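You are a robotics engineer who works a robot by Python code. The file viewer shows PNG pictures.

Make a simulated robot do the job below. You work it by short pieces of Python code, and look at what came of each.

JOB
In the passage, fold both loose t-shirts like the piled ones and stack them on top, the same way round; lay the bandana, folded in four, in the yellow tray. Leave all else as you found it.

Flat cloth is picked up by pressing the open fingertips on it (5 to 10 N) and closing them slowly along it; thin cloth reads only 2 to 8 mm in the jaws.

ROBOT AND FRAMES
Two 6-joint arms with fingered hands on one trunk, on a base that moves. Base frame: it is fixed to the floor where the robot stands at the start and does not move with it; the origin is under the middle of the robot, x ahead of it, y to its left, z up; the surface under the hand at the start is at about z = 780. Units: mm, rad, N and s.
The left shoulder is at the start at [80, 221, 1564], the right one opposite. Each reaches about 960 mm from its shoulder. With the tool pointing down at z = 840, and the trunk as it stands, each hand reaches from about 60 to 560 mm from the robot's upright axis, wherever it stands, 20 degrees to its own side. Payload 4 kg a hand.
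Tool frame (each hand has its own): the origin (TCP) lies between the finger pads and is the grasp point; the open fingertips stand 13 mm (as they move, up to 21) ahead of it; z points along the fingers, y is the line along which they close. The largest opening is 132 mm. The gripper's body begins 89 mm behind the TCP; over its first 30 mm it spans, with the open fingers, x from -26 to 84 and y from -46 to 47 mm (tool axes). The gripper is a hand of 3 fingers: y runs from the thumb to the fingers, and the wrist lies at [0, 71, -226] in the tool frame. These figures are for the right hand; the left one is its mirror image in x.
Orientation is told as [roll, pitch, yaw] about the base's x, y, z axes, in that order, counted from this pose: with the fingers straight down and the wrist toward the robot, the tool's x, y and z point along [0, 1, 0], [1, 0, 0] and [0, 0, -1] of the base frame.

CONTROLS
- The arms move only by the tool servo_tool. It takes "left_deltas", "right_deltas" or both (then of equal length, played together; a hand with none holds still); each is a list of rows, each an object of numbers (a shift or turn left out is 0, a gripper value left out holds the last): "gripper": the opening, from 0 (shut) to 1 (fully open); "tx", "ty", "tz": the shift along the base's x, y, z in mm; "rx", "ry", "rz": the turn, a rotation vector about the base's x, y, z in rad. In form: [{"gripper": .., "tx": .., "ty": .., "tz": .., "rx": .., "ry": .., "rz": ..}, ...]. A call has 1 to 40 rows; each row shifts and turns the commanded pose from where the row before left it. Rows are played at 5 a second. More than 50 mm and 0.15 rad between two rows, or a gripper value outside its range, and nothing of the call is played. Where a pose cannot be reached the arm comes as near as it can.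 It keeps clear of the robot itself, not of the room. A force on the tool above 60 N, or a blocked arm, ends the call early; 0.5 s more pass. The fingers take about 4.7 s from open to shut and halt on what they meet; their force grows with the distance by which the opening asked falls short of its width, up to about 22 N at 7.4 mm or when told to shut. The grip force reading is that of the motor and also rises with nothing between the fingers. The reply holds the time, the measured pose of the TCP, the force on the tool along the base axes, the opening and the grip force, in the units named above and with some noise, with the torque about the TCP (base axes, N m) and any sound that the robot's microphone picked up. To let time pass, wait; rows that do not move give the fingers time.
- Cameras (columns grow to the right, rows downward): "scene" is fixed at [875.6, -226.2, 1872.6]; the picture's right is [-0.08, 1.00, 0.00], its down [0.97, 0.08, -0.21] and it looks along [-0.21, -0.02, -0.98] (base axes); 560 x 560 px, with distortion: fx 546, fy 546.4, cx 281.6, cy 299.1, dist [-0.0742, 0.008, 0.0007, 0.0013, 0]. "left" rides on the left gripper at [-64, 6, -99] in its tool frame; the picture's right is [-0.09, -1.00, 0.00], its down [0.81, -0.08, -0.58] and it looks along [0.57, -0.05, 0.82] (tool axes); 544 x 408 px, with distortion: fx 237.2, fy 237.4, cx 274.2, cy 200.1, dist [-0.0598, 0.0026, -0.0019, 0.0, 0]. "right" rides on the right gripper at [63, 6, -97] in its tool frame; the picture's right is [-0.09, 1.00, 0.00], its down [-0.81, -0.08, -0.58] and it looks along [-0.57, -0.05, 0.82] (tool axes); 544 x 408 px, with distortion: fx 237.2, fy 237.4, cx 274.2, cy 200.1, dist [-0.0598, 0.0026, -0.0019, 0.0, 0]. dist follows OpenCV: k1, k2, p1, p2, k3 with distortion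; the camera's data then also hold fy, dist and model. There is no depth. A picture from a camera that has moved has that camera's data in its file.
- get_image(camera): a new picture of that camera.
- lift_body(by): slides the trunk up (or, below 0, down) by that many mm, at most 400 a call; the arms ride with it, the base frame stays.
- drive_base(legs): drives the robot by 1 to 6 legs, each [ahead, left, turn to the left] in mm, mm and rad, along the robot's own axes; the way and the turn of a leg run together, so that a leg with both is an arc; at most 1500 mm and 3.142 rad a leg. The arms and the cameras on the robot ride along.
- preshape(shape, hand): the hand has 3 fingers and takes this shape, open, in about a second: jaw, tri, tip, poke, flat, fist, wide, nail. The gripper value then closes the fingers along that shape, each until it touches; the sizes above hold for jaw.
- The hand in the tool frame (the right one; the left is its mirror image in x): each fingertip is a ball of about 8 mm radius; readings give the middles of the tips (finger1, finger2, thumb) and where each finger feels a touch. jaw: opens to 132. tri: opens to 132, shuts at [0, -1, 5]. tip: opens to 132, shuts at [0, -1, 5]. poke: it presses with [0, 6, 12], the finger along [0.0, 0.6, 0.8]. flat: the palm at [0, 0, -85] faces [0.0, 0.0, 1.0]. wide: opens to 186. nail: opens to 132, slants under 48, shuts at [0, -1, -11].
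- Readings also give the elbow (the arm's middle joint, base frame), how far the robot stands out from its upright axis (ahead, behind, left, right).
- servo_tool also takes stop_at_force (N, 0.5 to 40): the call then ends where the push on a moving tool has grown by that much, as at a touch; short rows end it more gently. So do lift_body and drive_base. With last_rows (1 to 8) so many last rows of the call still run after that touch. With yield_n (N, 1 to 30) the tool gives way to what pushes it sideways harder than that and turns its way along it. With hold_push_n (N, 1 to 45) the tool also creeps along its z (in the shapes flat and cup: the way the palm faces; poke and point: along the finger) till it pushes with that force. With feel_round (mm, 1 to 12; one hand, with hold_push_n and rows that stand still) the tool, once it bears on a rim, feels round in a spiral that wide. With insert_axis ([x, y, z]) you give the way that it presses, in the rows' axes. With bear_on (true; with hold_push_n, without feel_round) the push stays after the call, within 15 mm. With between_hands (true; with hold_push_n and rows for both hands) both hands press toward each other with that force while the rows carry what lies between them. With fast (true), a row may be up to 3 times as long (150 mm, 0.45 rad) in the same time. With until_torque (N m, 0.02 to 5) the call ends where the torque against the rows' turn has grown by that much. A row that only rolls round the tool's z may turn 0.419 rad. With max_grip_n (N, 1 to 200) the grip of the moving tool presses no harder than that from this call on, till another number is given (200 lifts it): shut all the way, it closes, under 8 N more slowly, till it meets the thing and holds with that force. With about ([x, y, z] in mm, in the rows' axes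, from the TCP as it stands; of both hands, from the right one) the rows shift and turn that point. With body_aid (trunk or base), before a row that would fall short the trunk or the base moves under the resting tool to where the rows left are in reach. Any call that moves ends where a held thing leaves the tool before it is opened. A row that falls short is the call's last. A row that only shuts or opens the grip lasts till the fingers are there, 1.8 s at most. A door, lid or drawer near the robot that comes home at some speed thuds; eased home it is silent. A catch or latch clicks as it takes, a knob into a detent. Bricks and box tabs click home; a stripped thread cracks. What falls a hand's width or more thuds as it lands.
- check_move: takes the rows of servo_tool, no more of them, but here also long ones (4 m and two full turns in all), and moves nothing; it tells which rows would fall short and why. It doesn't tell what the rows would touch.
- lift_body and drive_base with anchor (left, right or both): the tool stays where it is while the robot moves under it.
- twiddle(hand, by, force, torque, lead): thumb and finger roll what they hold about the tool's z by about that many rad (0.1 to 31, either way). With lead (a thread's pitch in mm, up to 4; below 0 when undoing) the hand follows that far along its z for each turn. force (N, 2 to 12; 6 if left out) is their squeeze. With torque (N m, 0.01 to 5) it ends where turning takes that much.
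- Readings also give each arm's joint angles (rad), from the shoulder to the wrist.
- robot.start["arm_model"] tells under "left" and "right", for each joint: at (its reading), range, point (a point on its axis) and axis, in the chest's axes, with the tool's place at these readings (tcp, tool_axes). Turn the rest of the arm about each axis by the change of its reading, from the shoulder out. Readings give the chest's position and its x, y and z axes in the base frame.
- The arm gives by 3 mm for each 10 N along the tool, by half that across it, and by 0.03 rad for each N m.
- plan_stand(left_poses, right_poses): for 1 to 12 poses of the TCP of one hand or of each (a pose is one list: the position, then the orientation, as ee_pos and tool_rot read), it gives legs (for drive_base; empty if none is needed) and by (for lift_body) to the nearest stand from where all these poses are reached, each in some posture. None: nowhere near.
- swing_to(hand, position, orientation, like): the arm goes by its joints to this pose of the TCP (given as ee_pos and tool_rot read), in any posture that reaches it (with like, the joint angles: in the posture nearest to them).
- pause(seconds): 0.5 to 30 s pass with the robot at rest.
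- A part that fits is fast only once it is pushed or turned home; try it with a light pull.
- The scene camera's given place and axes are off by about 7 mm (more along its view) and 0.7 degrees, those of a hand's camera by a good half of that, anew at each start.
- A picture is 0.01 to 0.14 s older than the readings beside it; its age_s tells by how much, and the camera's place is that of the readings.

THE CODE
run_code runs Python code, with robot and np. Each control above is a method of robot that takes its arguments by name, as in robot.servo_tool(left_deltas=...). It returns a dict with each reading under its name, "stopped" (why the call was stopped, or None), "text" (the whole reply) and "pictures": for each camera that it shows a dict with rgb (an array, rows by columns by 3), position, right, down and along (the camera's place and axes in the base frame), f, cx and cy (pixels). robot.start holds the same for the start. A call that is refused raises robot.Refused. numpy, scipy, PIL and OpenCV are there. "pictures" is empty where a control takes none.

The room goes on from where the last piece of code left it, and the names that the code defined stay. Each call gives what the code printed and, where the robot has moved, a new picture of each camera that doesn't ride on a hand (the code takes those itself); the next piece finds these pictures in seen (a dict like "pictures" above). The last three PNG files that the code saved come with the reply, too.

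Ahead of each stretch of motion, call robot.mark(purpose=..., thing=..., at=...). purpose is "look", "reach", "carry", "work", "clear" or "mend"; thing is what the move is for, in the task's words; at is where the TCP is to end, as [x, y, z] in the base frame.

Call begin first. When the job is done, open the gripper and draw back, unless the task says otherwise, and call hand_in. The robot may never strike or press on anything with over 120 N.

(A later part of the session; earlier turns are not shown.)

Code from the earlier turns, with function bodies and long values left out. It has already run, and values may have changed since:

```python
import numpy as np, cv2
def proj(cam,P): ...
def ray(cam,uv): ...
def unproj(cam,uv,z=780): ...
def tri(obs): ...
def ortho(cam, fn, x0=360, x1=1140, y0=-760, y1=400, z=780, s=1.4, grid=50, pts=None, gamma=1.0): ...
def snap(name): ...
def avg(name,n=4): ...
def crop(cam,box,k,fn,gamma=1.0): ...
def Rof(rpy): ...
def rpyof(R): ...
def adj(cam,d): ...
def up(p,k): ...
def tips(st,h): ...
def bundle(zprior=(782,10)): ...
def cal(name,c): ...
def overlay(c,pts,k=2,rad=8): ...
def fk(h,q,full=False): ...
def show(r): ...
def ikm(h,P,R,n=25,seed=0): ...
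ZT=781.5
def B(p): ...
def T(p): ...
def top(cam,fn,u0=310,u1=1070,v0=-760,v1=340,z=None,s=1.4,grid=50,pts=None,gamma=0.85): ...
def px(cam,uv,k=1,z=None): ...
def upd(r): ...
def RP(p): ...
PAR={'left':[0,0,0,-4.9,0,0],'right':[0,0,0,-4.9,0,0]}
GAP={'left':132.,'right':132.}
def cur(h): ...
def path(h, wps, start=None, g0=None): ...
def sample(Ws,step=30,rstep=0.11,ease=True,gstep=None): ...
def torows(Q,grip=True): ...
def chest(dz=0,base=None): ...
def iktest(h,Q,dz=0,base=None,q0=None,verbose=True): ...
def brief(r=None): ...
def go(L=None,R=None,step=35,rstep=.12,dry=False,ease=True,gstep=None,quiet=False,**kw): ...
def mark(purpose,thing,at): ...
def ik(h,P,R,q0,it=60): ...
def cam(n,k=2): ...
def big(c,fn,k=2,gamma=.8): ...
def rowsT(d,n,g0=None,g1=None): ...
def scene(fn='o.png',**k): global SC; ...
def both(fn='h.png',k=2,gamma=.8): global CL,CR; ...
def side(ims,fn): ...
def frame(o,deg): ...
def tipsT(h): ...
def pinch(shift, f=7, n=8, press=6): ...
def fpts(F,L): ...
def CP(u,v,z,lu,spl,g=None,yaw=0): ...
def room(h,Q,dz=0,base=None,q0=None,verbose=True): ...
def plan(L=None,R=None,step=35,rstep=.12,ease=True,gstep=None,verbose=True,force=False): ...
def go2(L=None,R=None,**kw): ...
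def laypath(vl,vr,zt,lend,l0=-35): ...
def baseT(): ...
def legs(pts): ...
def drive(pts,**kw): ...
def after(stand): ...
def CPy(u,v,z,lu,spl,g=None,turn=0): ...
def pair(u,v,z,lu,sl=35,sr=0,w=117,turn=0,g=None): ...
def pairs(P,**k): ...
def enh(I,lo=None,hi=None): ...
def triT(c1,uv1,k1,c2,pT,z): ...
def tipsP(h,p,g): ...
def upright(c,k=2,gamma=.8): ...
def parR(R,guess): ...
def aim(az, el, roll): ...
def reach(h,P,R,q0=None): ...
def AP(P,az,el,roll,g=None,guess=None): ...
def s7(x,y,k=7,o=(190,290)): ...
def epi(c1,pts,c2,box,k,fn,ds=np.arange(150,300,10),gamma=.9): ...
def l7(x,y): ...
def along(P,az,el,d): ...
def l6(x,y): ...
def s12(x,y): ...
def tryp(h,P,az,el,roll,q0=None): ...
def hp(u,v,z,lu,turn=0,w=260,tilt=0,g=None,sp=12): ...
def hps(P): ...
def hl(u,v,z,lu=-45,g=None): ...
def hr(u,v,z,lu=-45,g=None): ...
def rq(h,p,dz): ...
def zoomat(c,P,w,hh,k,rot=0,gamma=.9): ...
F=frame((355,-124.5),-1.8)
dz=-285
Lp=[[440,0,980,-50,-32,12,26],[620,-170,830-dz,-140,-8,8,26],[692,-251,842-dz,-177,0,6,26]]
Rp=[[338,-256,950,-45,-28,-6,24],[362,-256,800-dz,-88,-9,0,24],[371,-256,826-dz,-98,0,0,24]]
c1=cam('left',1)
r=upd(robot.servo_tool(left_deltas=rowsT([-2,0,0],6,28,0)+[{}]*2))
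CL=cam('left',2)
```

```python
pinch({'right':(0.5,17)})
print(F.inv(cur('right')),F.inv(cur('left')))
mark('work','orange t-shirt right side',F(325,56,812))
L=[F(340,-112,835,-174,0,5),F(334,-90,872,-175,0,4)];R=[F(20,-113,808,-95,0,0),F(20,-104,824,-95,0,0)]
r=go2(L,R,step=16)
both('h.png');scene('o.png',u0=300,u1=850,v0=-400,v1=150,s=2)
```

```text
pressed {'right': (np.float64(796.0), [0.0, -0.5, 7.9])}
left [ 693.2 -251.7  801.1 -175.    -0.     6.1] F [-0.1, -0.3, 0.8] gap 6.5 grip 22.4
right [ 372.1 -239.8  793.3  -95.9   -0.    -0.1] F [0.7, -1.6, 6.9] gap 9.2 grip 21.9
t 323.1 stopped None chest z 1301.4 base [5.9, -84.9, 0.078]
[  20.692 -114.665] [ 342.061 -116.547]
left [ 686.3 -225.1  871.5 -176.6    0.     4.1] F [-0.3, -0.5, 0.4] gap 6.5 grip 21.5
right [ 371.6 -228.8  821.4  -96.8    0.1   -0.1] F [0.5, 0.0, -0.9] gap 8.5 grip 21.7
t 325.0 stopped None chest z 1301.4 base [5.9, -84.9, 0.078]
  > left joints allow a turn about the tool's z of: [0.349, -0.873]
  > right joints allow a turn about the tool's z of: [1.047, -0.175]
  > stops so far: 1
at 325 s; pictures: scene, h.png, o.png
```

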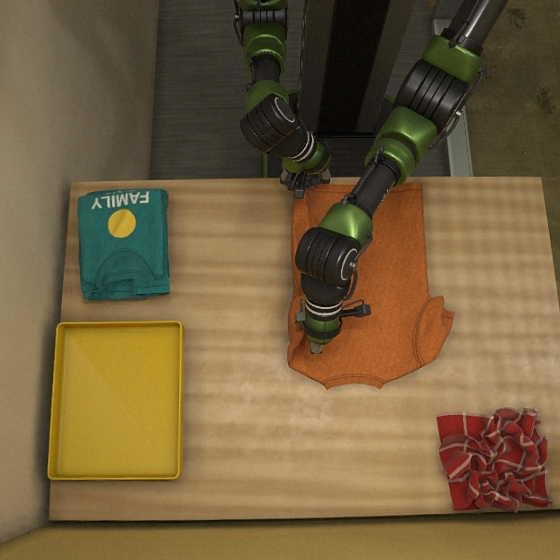

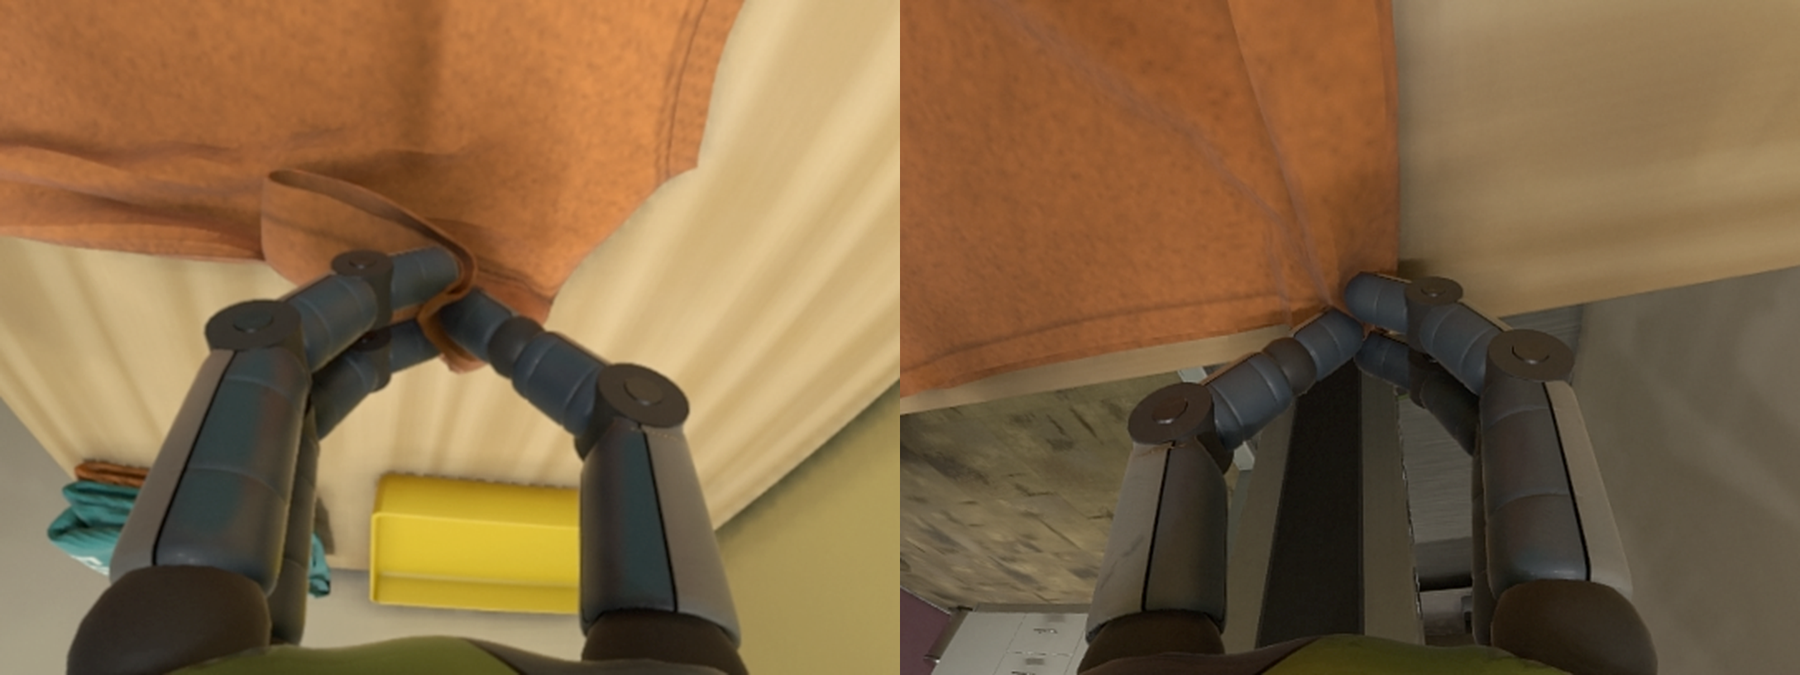

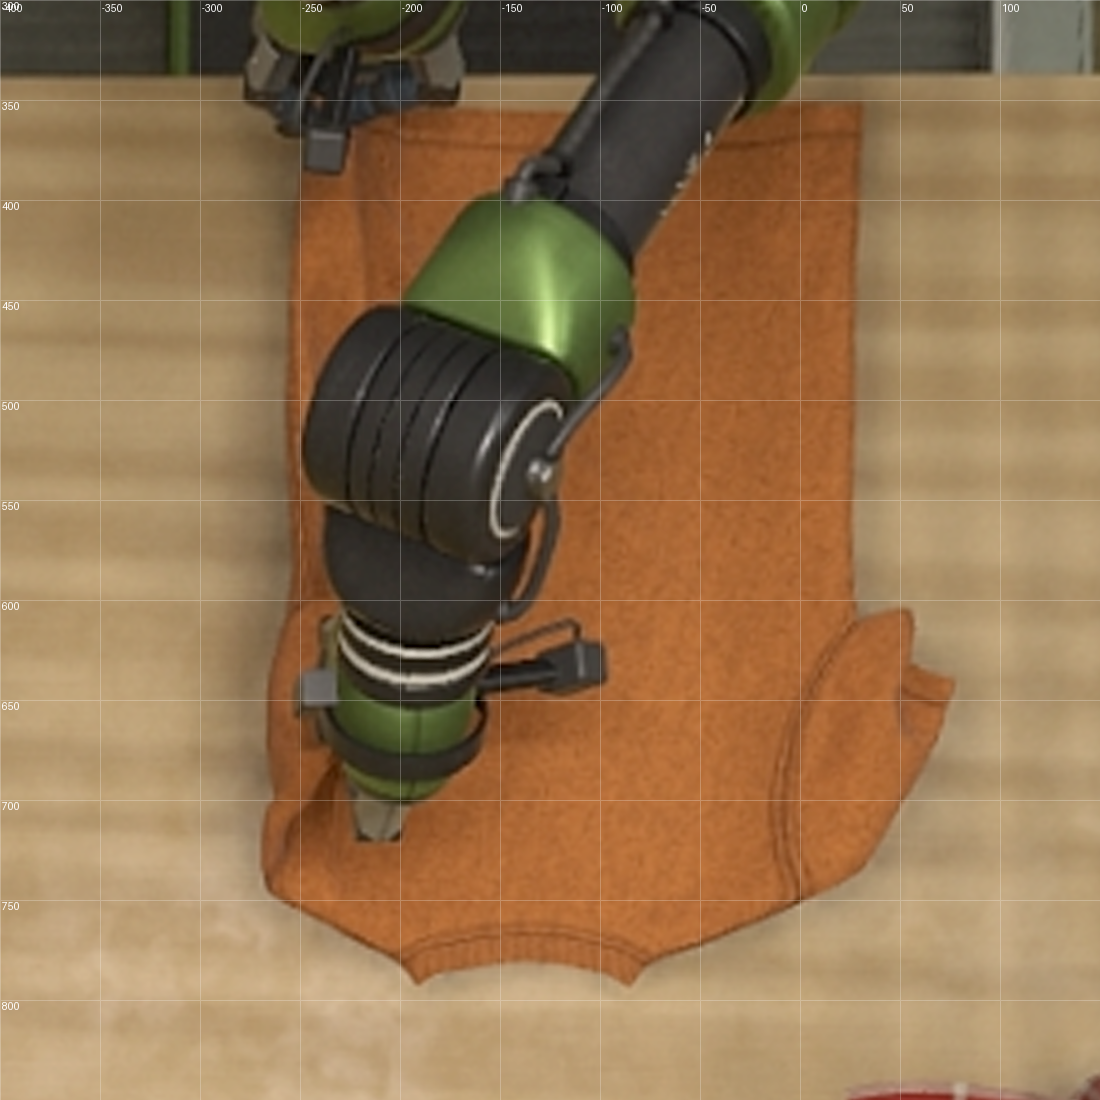

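```python
L=[F(328,-92,910,-175,0,4),F(326,-72,932,-175,0,3)];R=[F(20,-98,830,-95,0,0),F(20,-84,834,-95,0,0)]
r=go2(L,R,step=16)
both('h.png');scene('o.png',u0=300,u1=850,v0=-400,v1=150,s=2)
```

```text
left [ 678.7 -206.1  931.9 -176.9    0.1    2.9] F [0.0, -0.5, 0.2] gap 6.5 grip 21.7
right [ 371.9 -209.   834.7  -96.8    0.1   -0.1] F [0.5, 0.2, -0.6] gap 8.5 grip 22.0
t 327.0 stopped None chest z 1301.4 base [5.9, -84.9, 0.078]
  > left joints allow a turn about the tool's z of: [0.349, -1.222]
  > right joints allow a turn about the tool's z of: [0.873, -0.175]
  > stops so far: 1
at 327 s; pictures: scene, h.png, o.png
```

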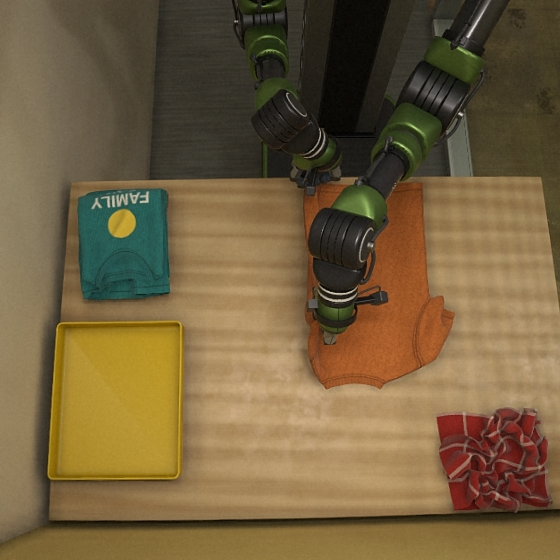

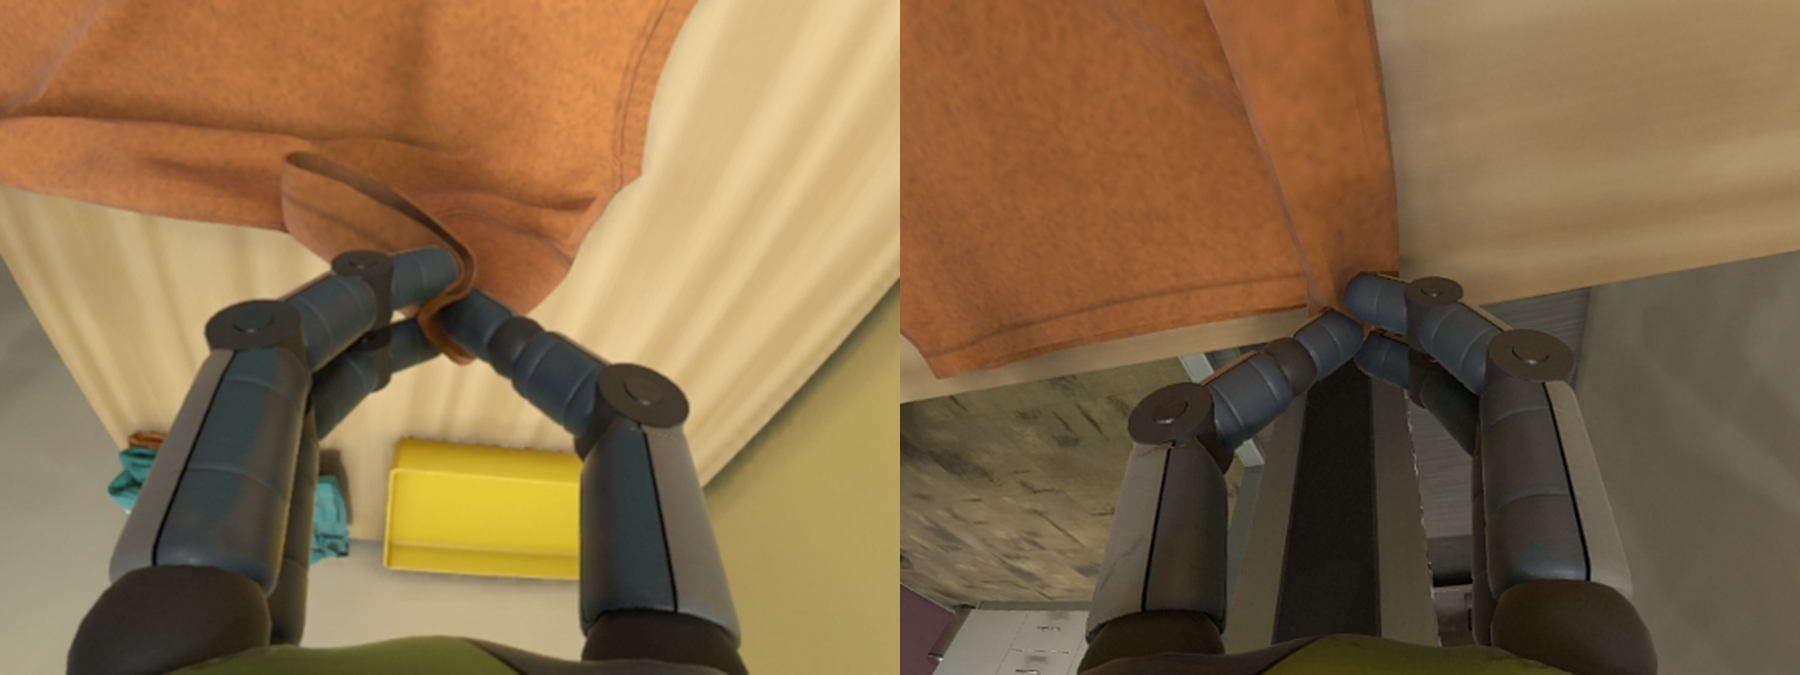

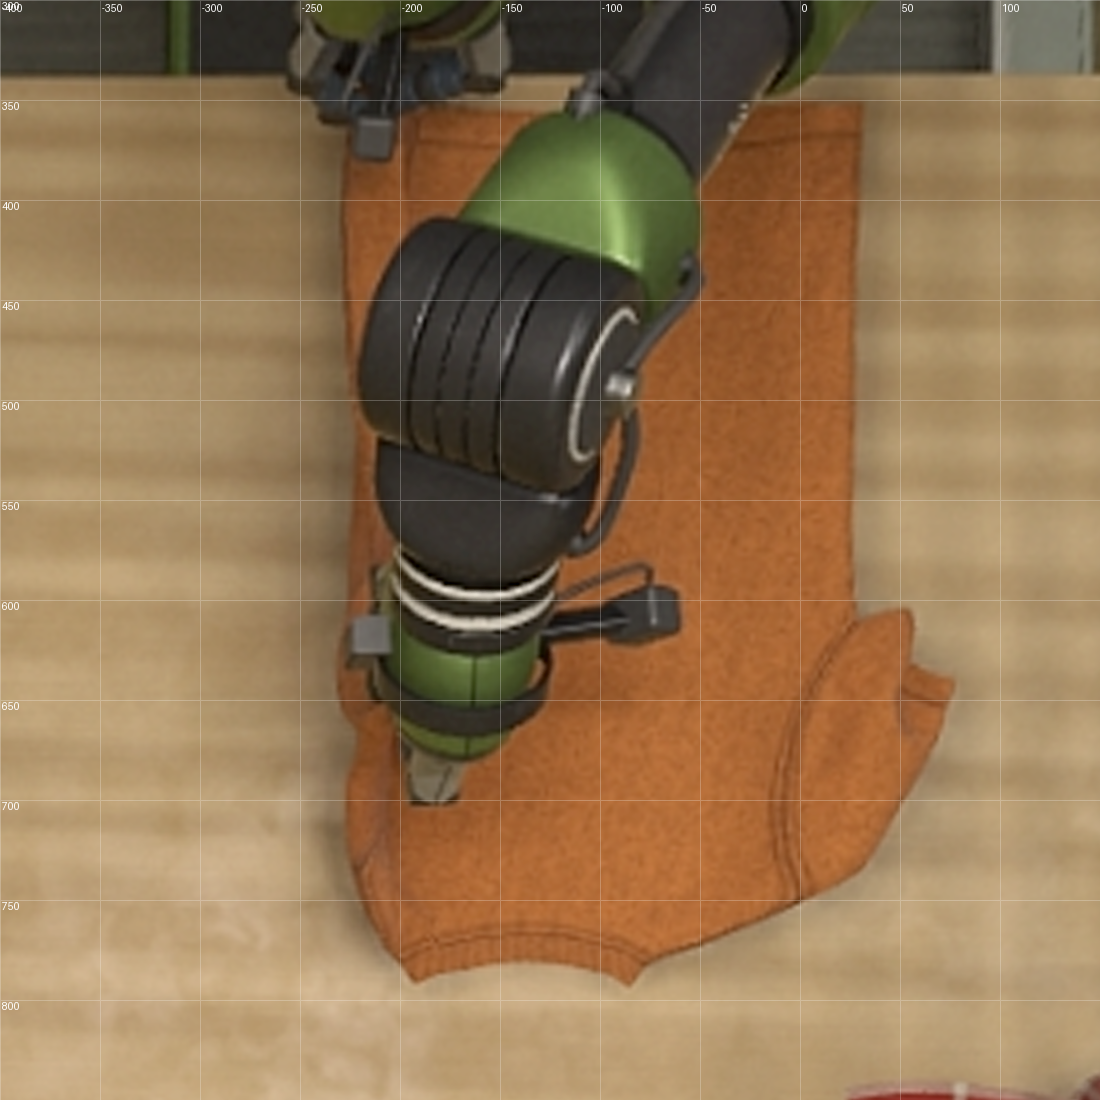

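```python
L=[F(327,-30,920,-175,0,2),F(329,14,884,-175,0,1),F(330,42,842,-175,0,0),F(330,50,816,-175,0,0)];R=[F(19,-74,833,-95,0,0),F(18,-63,828,-95,0,0),F(18,-56,822,-95,0,0),F(18,-54,817,-95,0,0)]
r=go2(L,R,step=18)
both('h.png');scene('o.png',u0=300,u1=850,v0=-400,v1=150,s=2)
```

```text
left [ 686.8  -84.7  816.2 -176.9    0.1    0.1] F [-0.8, -0.7, 1.0] gap 6.5 grip 22.1
right [ 371.6 -178.7  816.6  -96.8    0.1   -0.1] F [0.3, 0.2, 0.0] gap 8.5 grip 21.9
t 329.9 stopped None chest z 1301.4 base [5.9, -84.9, 0.078]
  > left joints allow a turn about the tool's z of: [0.175, -1.571]
  > right joints allow a turn about the tool's z of: [0.873, -0.349]
  > stops so far: 1
at 330 s; pictures: scene, h.png, o.png
```

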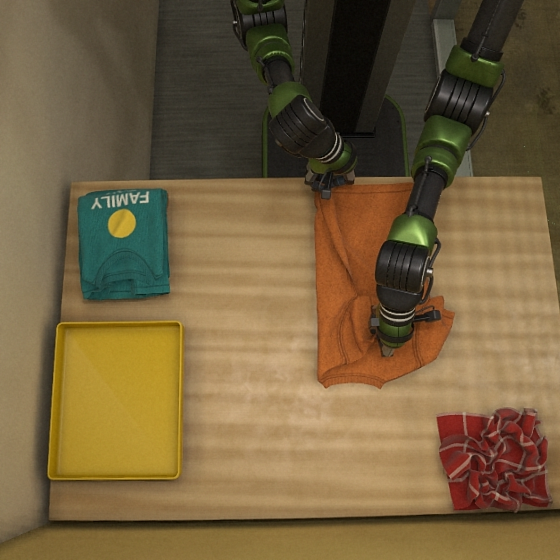

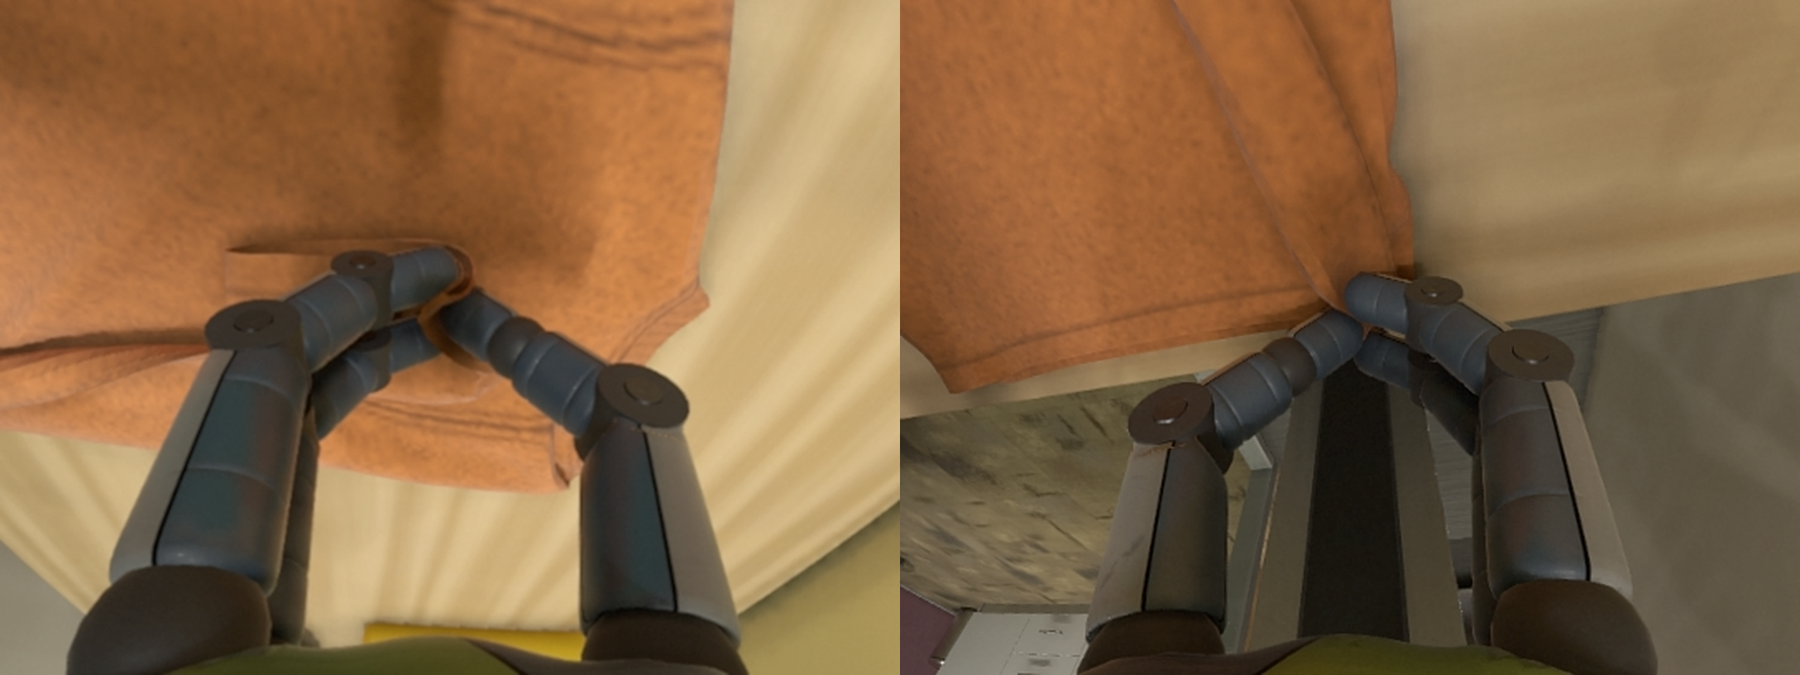

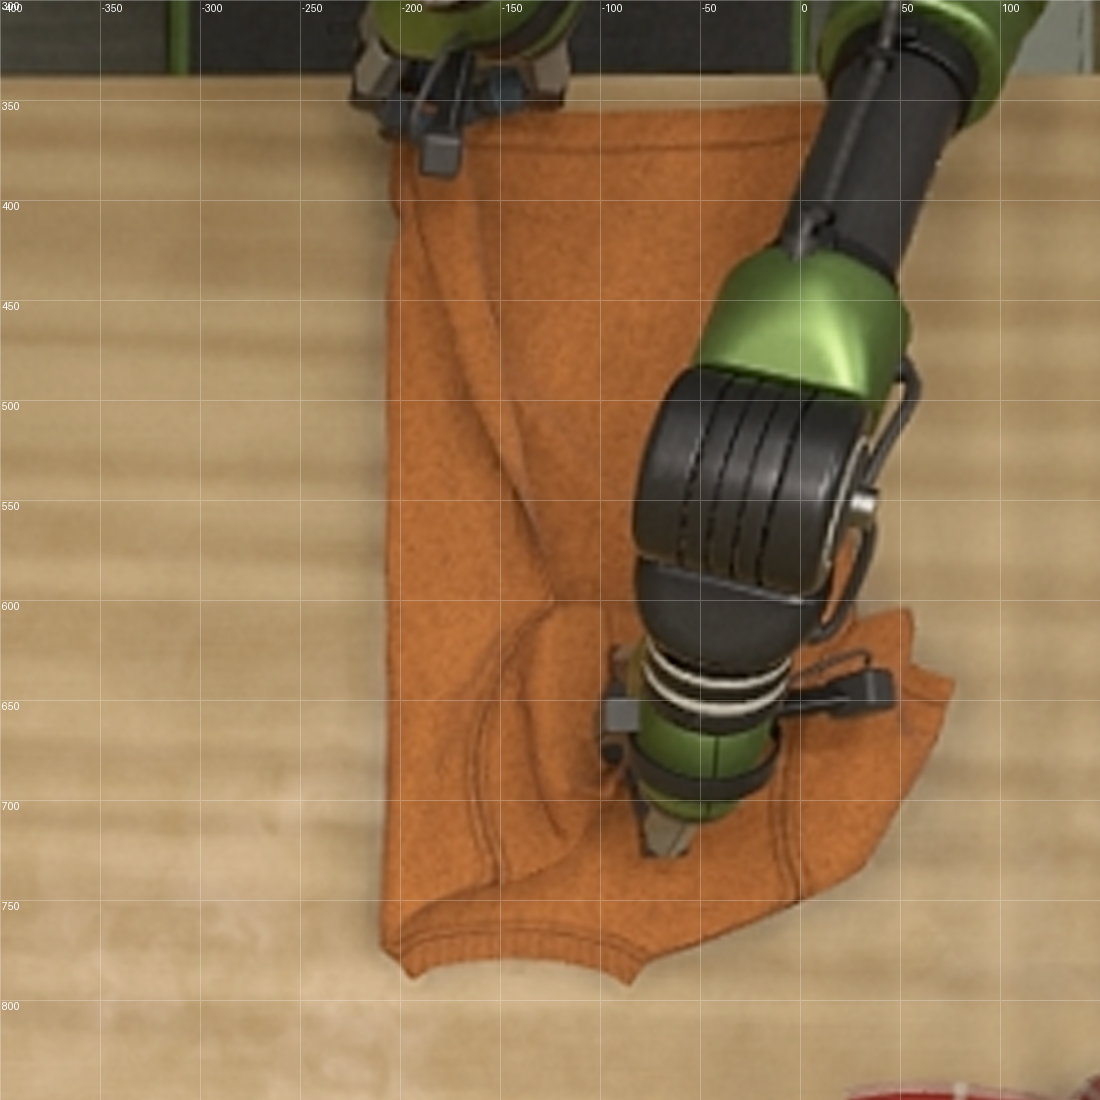

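```python
R=[[372,-180,818,-97,0,-4,20],[372,-183,814,-95,0,-14,36],[372,-150,812,-93,0,-14,36],[372,-98,811,-92,0,-14,36],[374,-85,850,-92,0,-12,36]]
L=[[687,-85,817,-177,0,0,18],[687,-85,830,-177,0,0,24],[680,-70,875,-175,0,0,24],[660,-20,890,-165,0,0,24],[640,20,890,-155,0,0,24]]
if plan(L,R,step=14):
    mark('work','orange t-shirt right side',R[3])
    r=go2(L,R,step=14)
    scene('o.png',u0=300,u1=850,v0=-400,v1=150,s=2);both('h.png')
```

```text
20 rows every row is in reach
left OK bad [] elbow v 42..78 u 272..302 z>981 | wrist v -89..-10 u 576..617 z>1042 | cam v>-5 | j3>1.19 j5<1.52 j6<2.70
right OK bad [] elbow v -315..-308 u 34..73 z>922 | wrist v -306..-201 u 363..372 z>1013 | cam v>-219 | j3>2.12 j5<1.73 j6<2.20
left [ 639.8   20.4  889.5 -155.1   -0.2   -0.1] F [0.1, -0.5, 0.8] gap 23.8 grip 0.0
right [373.4 -85.2 849.6 -92.4  -0.4 -11.8] F [0.4, -0.1, -0.7] gap 35.4 grip 0.1
t 334.3 stopped None chest z 1301.4 base [5.9, -84.9, 0.078]
  > left joints allow a turn about the tool's z of: [0.349, -0.873]
  > right joints allow a turn about the tool's z of: [0.698, -0.524]
  > stops so far: 1
at 334 s; pictures: scene, o.png, h.png
```

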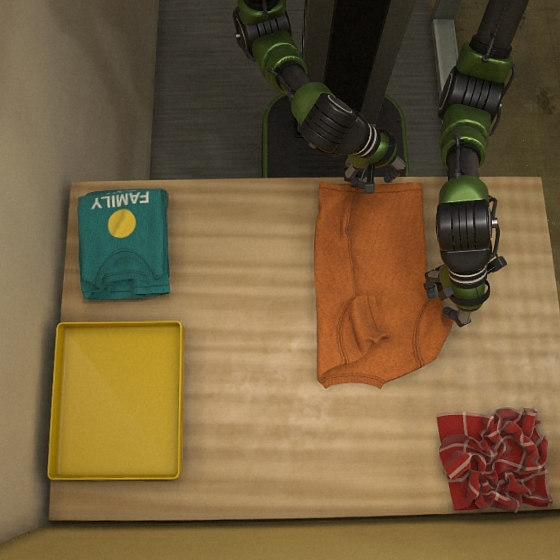

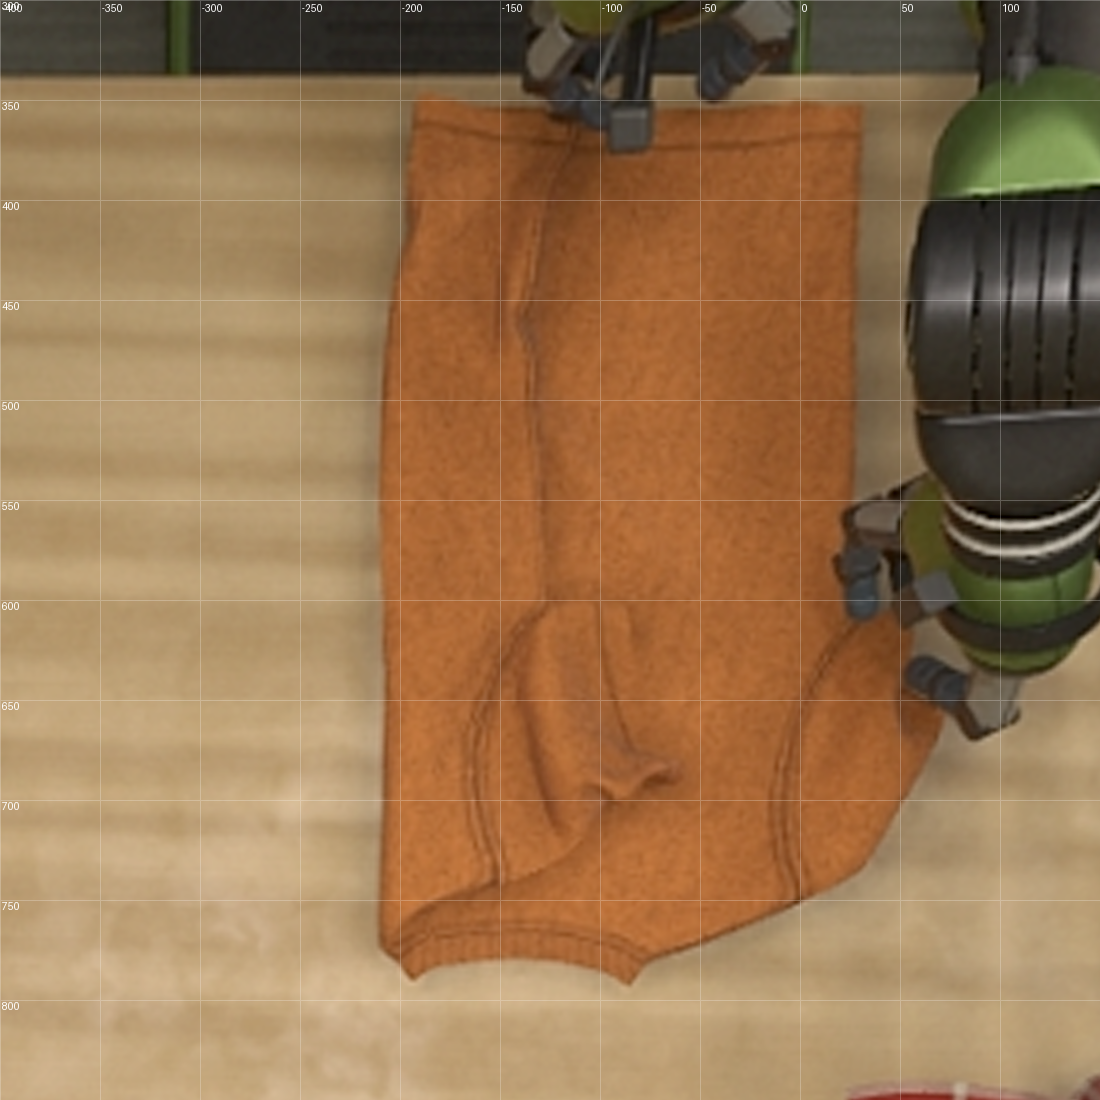

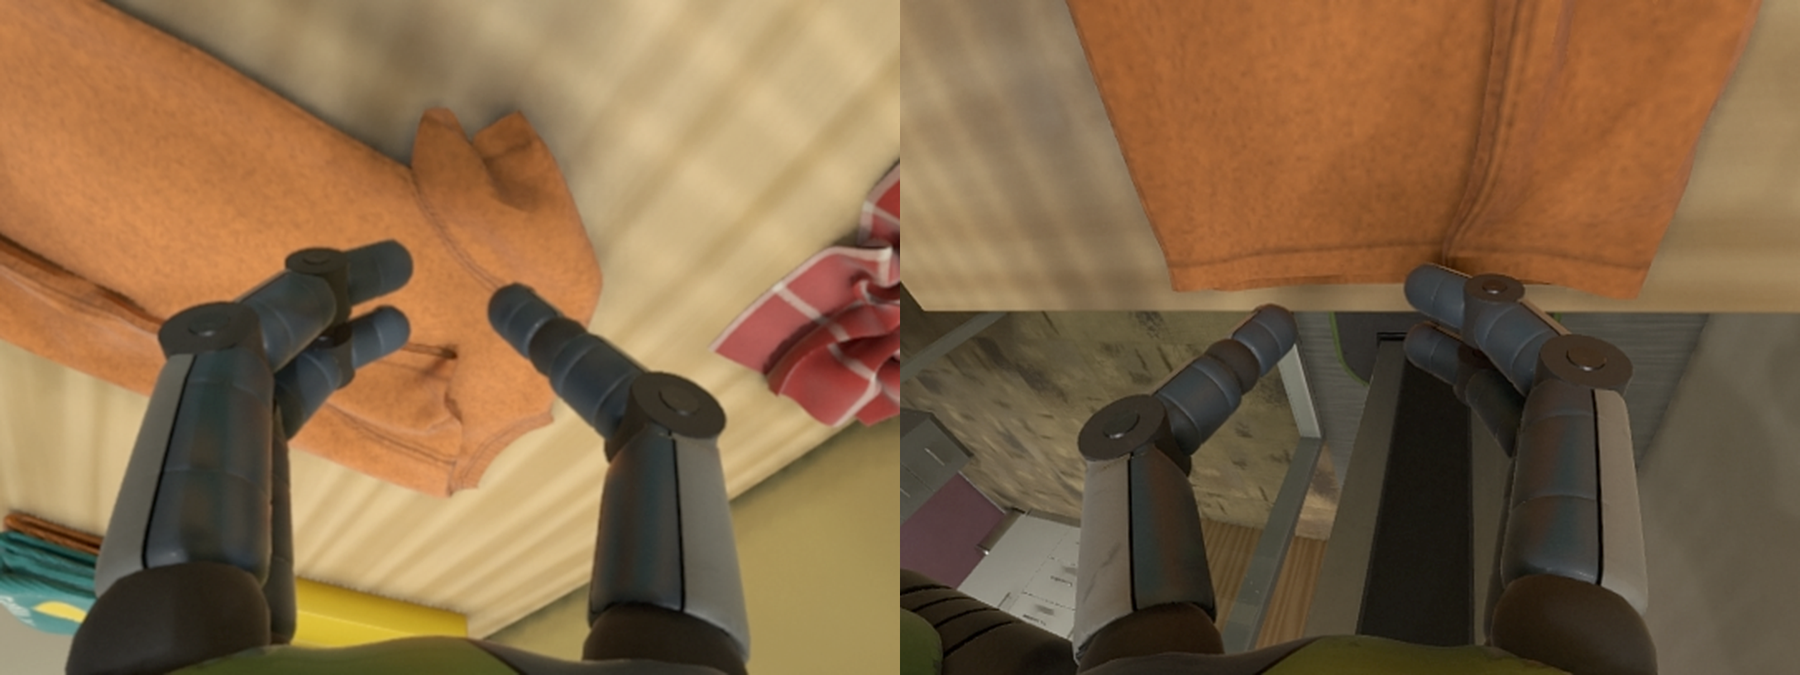

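```python
CL=cam('left',3)
top(CL,'c.png',u0=580,u1=770,v0=-20,v1=130,z=ZT+10,s=7,grid=20)
print(T(np.array(CL['position'])))
L=[[648,62,850,-60,0,0,22],[650,66,830,70,0,0,22],[650,66,799,70,0,0,22],[670,60,850,75,0,0,0],[680,-30,925,80,0,0,0]]
R=[[372,-20,840,-92,0,-4,24],[372,2,825,-92,0,0,24],[372,2,799,-92,0,0,24],[372,-18,815,-92,0,0,0],[372,-60,817,-92,0,0,0]]
plan(L,R)
L=[[648,62,850,-130,0,0,22],[650,66,830,-112,0,0,22],[650,66,799,-112,0,0,22],[670,60,850,-108,0,0,0],[680,-30,925,-100,0,0,0]]
plan(L,R)
```

```text
[606.918  77.164 989.616]
47 rows left hand would fall short: row 7, 8, 9, 10, 11, 12, 13, 14, 15, 16, 17, 18, 19, 20, 21, 22, 23, 24 (row 7: joint 5 at its end (1 is at the shoulder); short by 5.0 mm and 0.209 rad; another posture of the arm reaches the last pose; with body_aid the robot looks for a place from which the rows are in reach)
left OK bad [(13, 10, np.float64(0.05)), (14, 21, np.float64(0.09)), (15, 31, np.float64(0.14)), (16, 42, np.float64(0.19)), (17, 52, np.float64(0.23)), (18, 63, np.float64(0.28)), (19, 74, np.float64(0.32)), (20, 84, np.float64(0.36)), (21, 92, np.float64(0.39)), (22, 97, np.float64(0.41)), (23, 99, np.float64(0.42)), (24, 96, np.float64(0.41)), (25, 89, np.float64(0.38)), (26, 80, np.float64(0.35)), (27, 69, np.float64(0.3)), (28, 58, np.float64(0.26)), (29, 46, np.float64(0.21)), (30, 35, np.float64(0.16)), (31, 24, np.float64(0.11)), (32, 15, np.float64(0.07)), (33, 6, np.float64(0.03))] elbow v 71..134 u 271..379 z>980 | wrist v -20..132 u 575..721 z>1025 | cam v>-38 | j3>0.89 j5<2.01 j6<2.53
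right OK bad [] elbow v -309..-271 u 71..122 z>922 | wrist v -201..-69 u 369..370 z>1025 | cam v>-115 | j3>1.95 j5<1.61 j6<2.42
18 rows left hand would fall short: row 8 (row 8: the arm would meet the other arm; short by 12.0 mm and 0.035 rad; another posture of the arm reaches the last pose; with body_aid the robot looks for a place from which the rows are in reach)
left OK bad [] elbow v 24..86 u 271..357 z>980 | wrist v -100..8 u 575..668 z>1025 | cam v>-22 | j3>1.10 j5<1.96 j6<2.53
right OK bad [] elbow v -309..-272 u 71..121 z>922 | wrist v -201..-69 u 369..370 z>1025 | cam v>-115 | j3>1.95 j5<1.61 j6<2.41
at 334 s; pictures: scene, c.png
```

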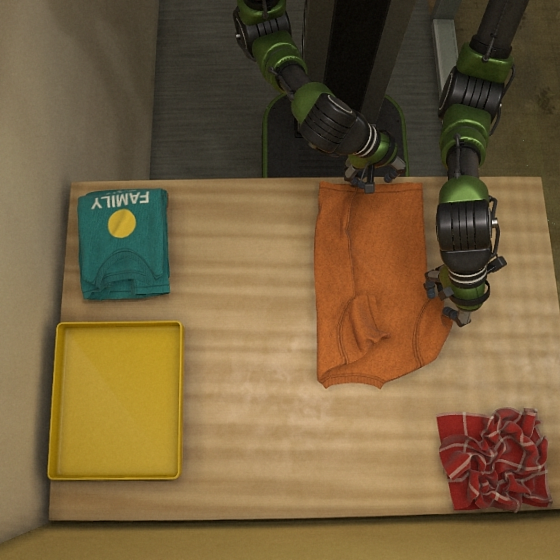

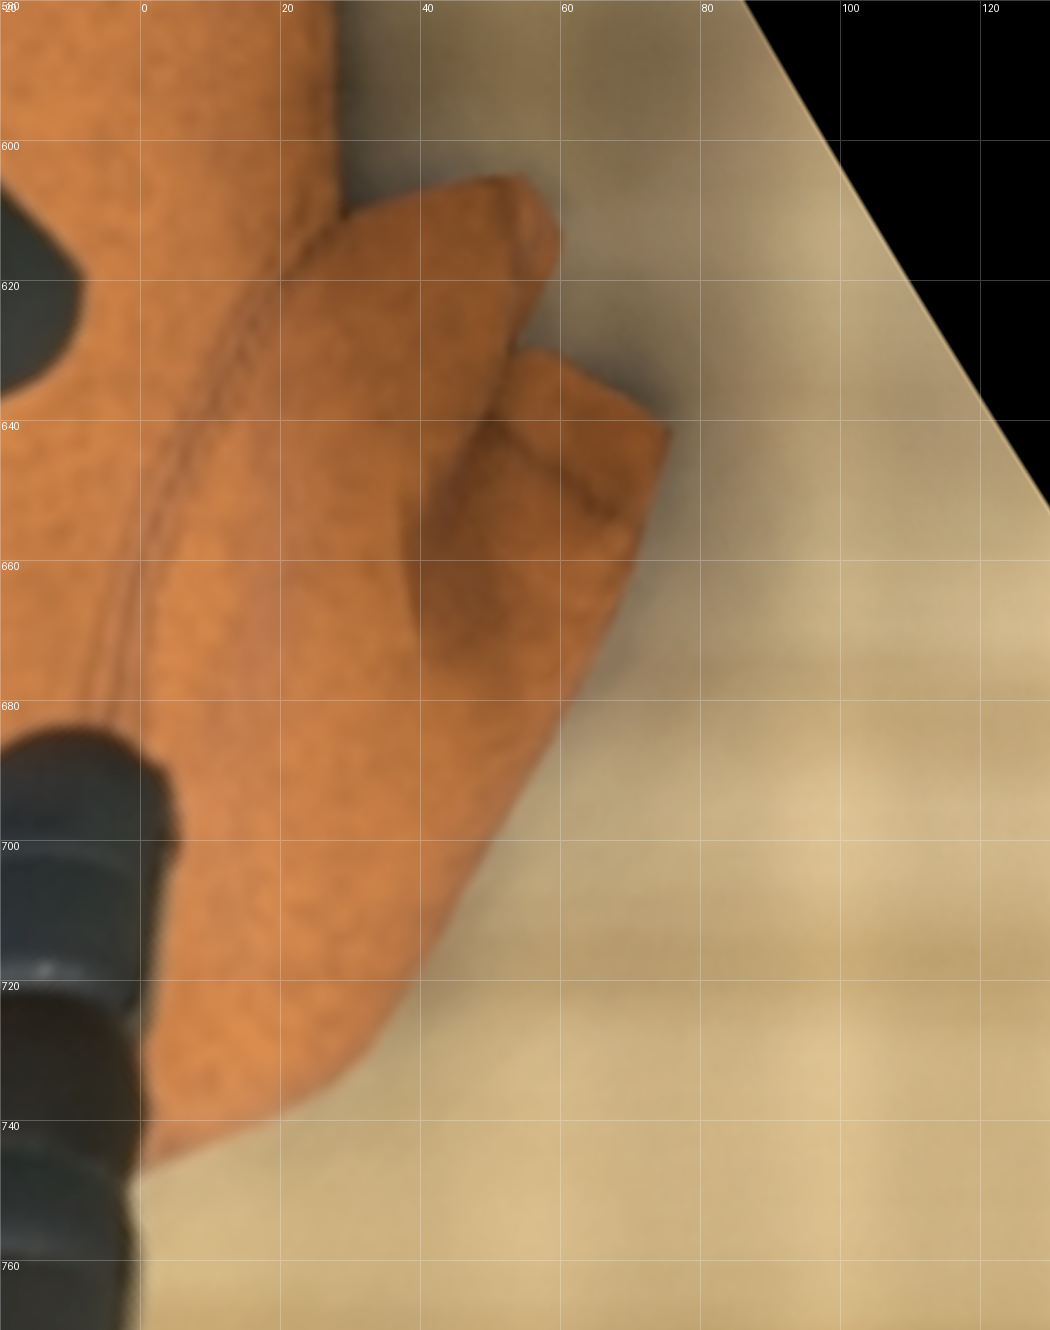

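```python
L=[[650,55,860,-125,0,2,20],[654.5,67,822,-110,0,4,18]];R=[[372,-62,850,-92,0,-6,28],[372,-45,845,-92,0,0,24]]
if plan(L,R,step=25):
    mark('reach','orange t-shirt left sleeve',[654,67,797])
    r=go2(L,R,step=25)
    CL=cam('left',3);crop(CL,(170,60,380,260),7,'a.png',.7)
    print(tipsT('left'))
    top(CL,'c.png',u0=590,u1=730,v0=0,v1=130,z=ZT+10,s=7,grid=20)
```

```text
9 rows every row is in reach
left OK bad [] elbow v 79..88 u 271..298 z>980 | wrist v -10..16 u 575..630 z>1052 | cam v>90 | j3>1.30 j5<1.69 j6<2.53
right OK bad [] elbow v -309..-286 u 71..109 z>922 | wrist v -201..-116 u 369..370 z>1056 | cam v>-115 | j3>2.12 j5<1.65 j6<2.37
left [ 654.4   66.8  822.4 -110.     0.     4. ] F [-0.2, -0.3, 0.7] gap 19.0 grip 0.1
right [371.9 -45.6 845.6 -91.9   0.3  -0.1] F [0.4, 0.1, -0.4] gap 25.8 grip 0.1
t 337.2 stopped None chest z 1301.4 base [5.9, -84.9, 0.078]
  > left joints allow a turn about the tool's z of: [1.222, -0.524]
  > right joints allow a turn about the tool's z of: [0.524, -0.524]
  > stops so far: 1
[[637.206  54.746 818.842]
 [660.017  46.945 818.987]
 [660.982  83.384 817.126]]
at 337 s; pictures: scene, a.png, c.png
```

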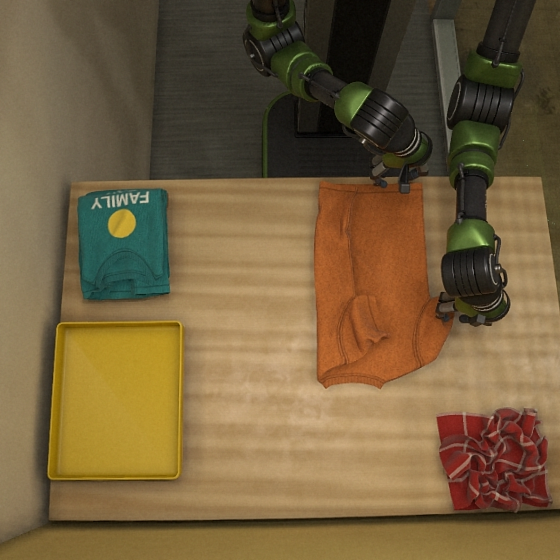

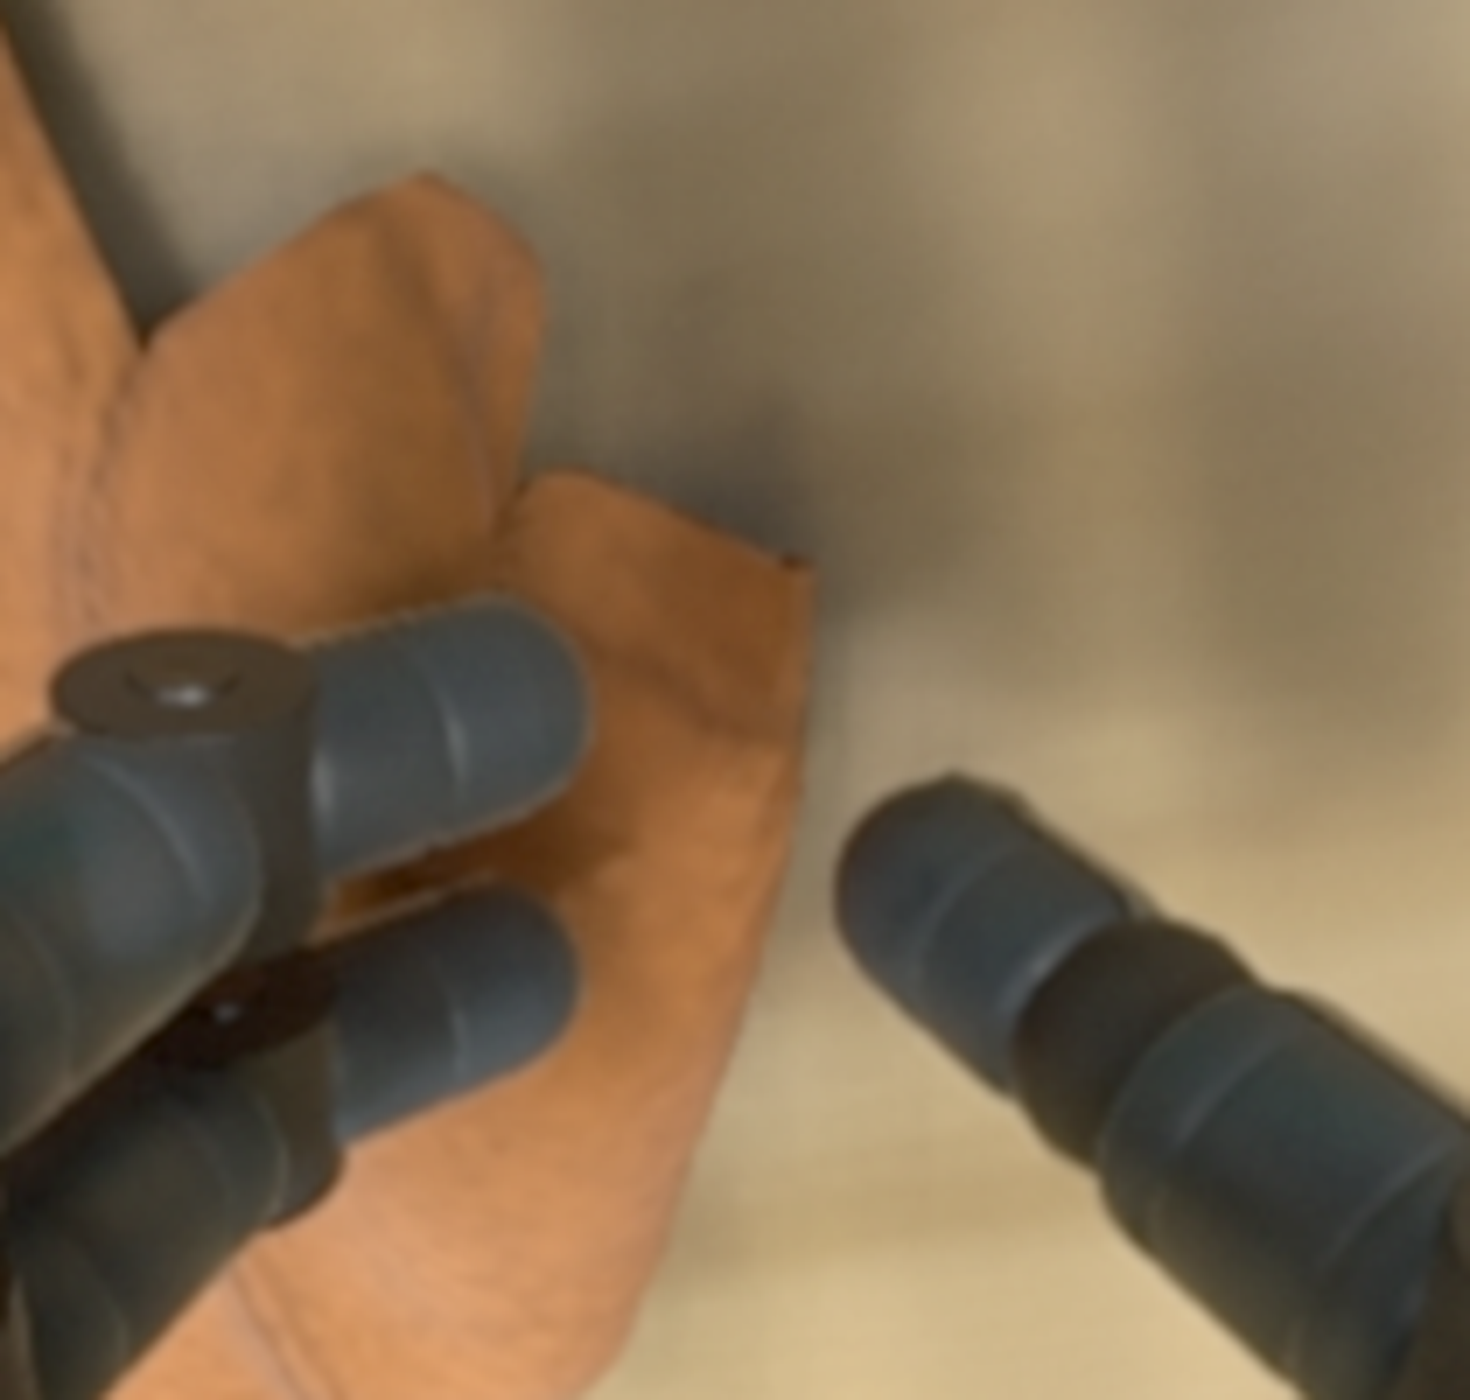

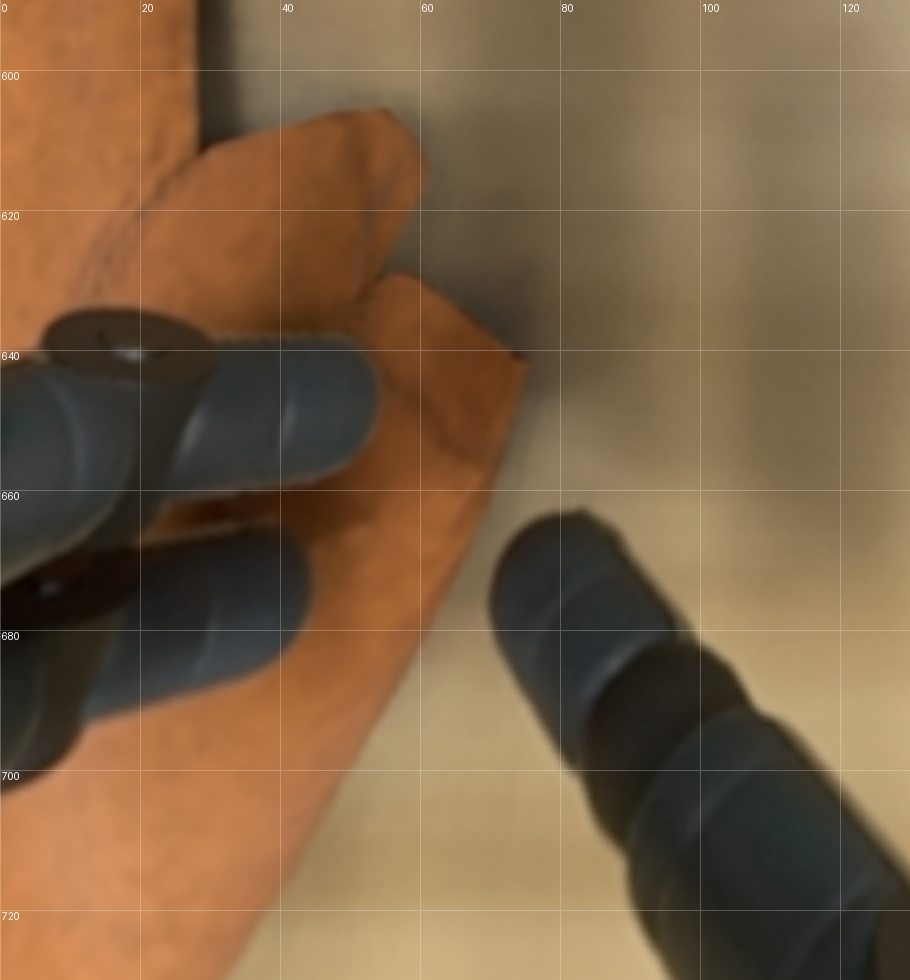

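```python
r=go2([[657.5,65,799,-112,0,4,18]],None,step=12,quiet=True)
pinch({'left':(-1.5,-4)},f=4,n=6,press=5)
CL=cam('left',2);crop(CL,(170,60,380,260),6,'a.png',.7)
```

```text
pressed {'left': (np.float64(795.8), [0.5, -0.4, 1.4])}
left [ 655.8   60.7  793.  -111.7    0.3    4. ] F [-0.3, 0.1, 3.4] gap 6.5 grip 22.5
right [372.6 -45.6 845.2 -91.9   0.3  -0.1] F [0.1, 0.3, 0.2] gap 25.8 grip 0.1
t 343.2 stopped None chest z 1301.4 base [5.9, -84.9, 0.078]
at 343 s; pictures: scene, a.png
```

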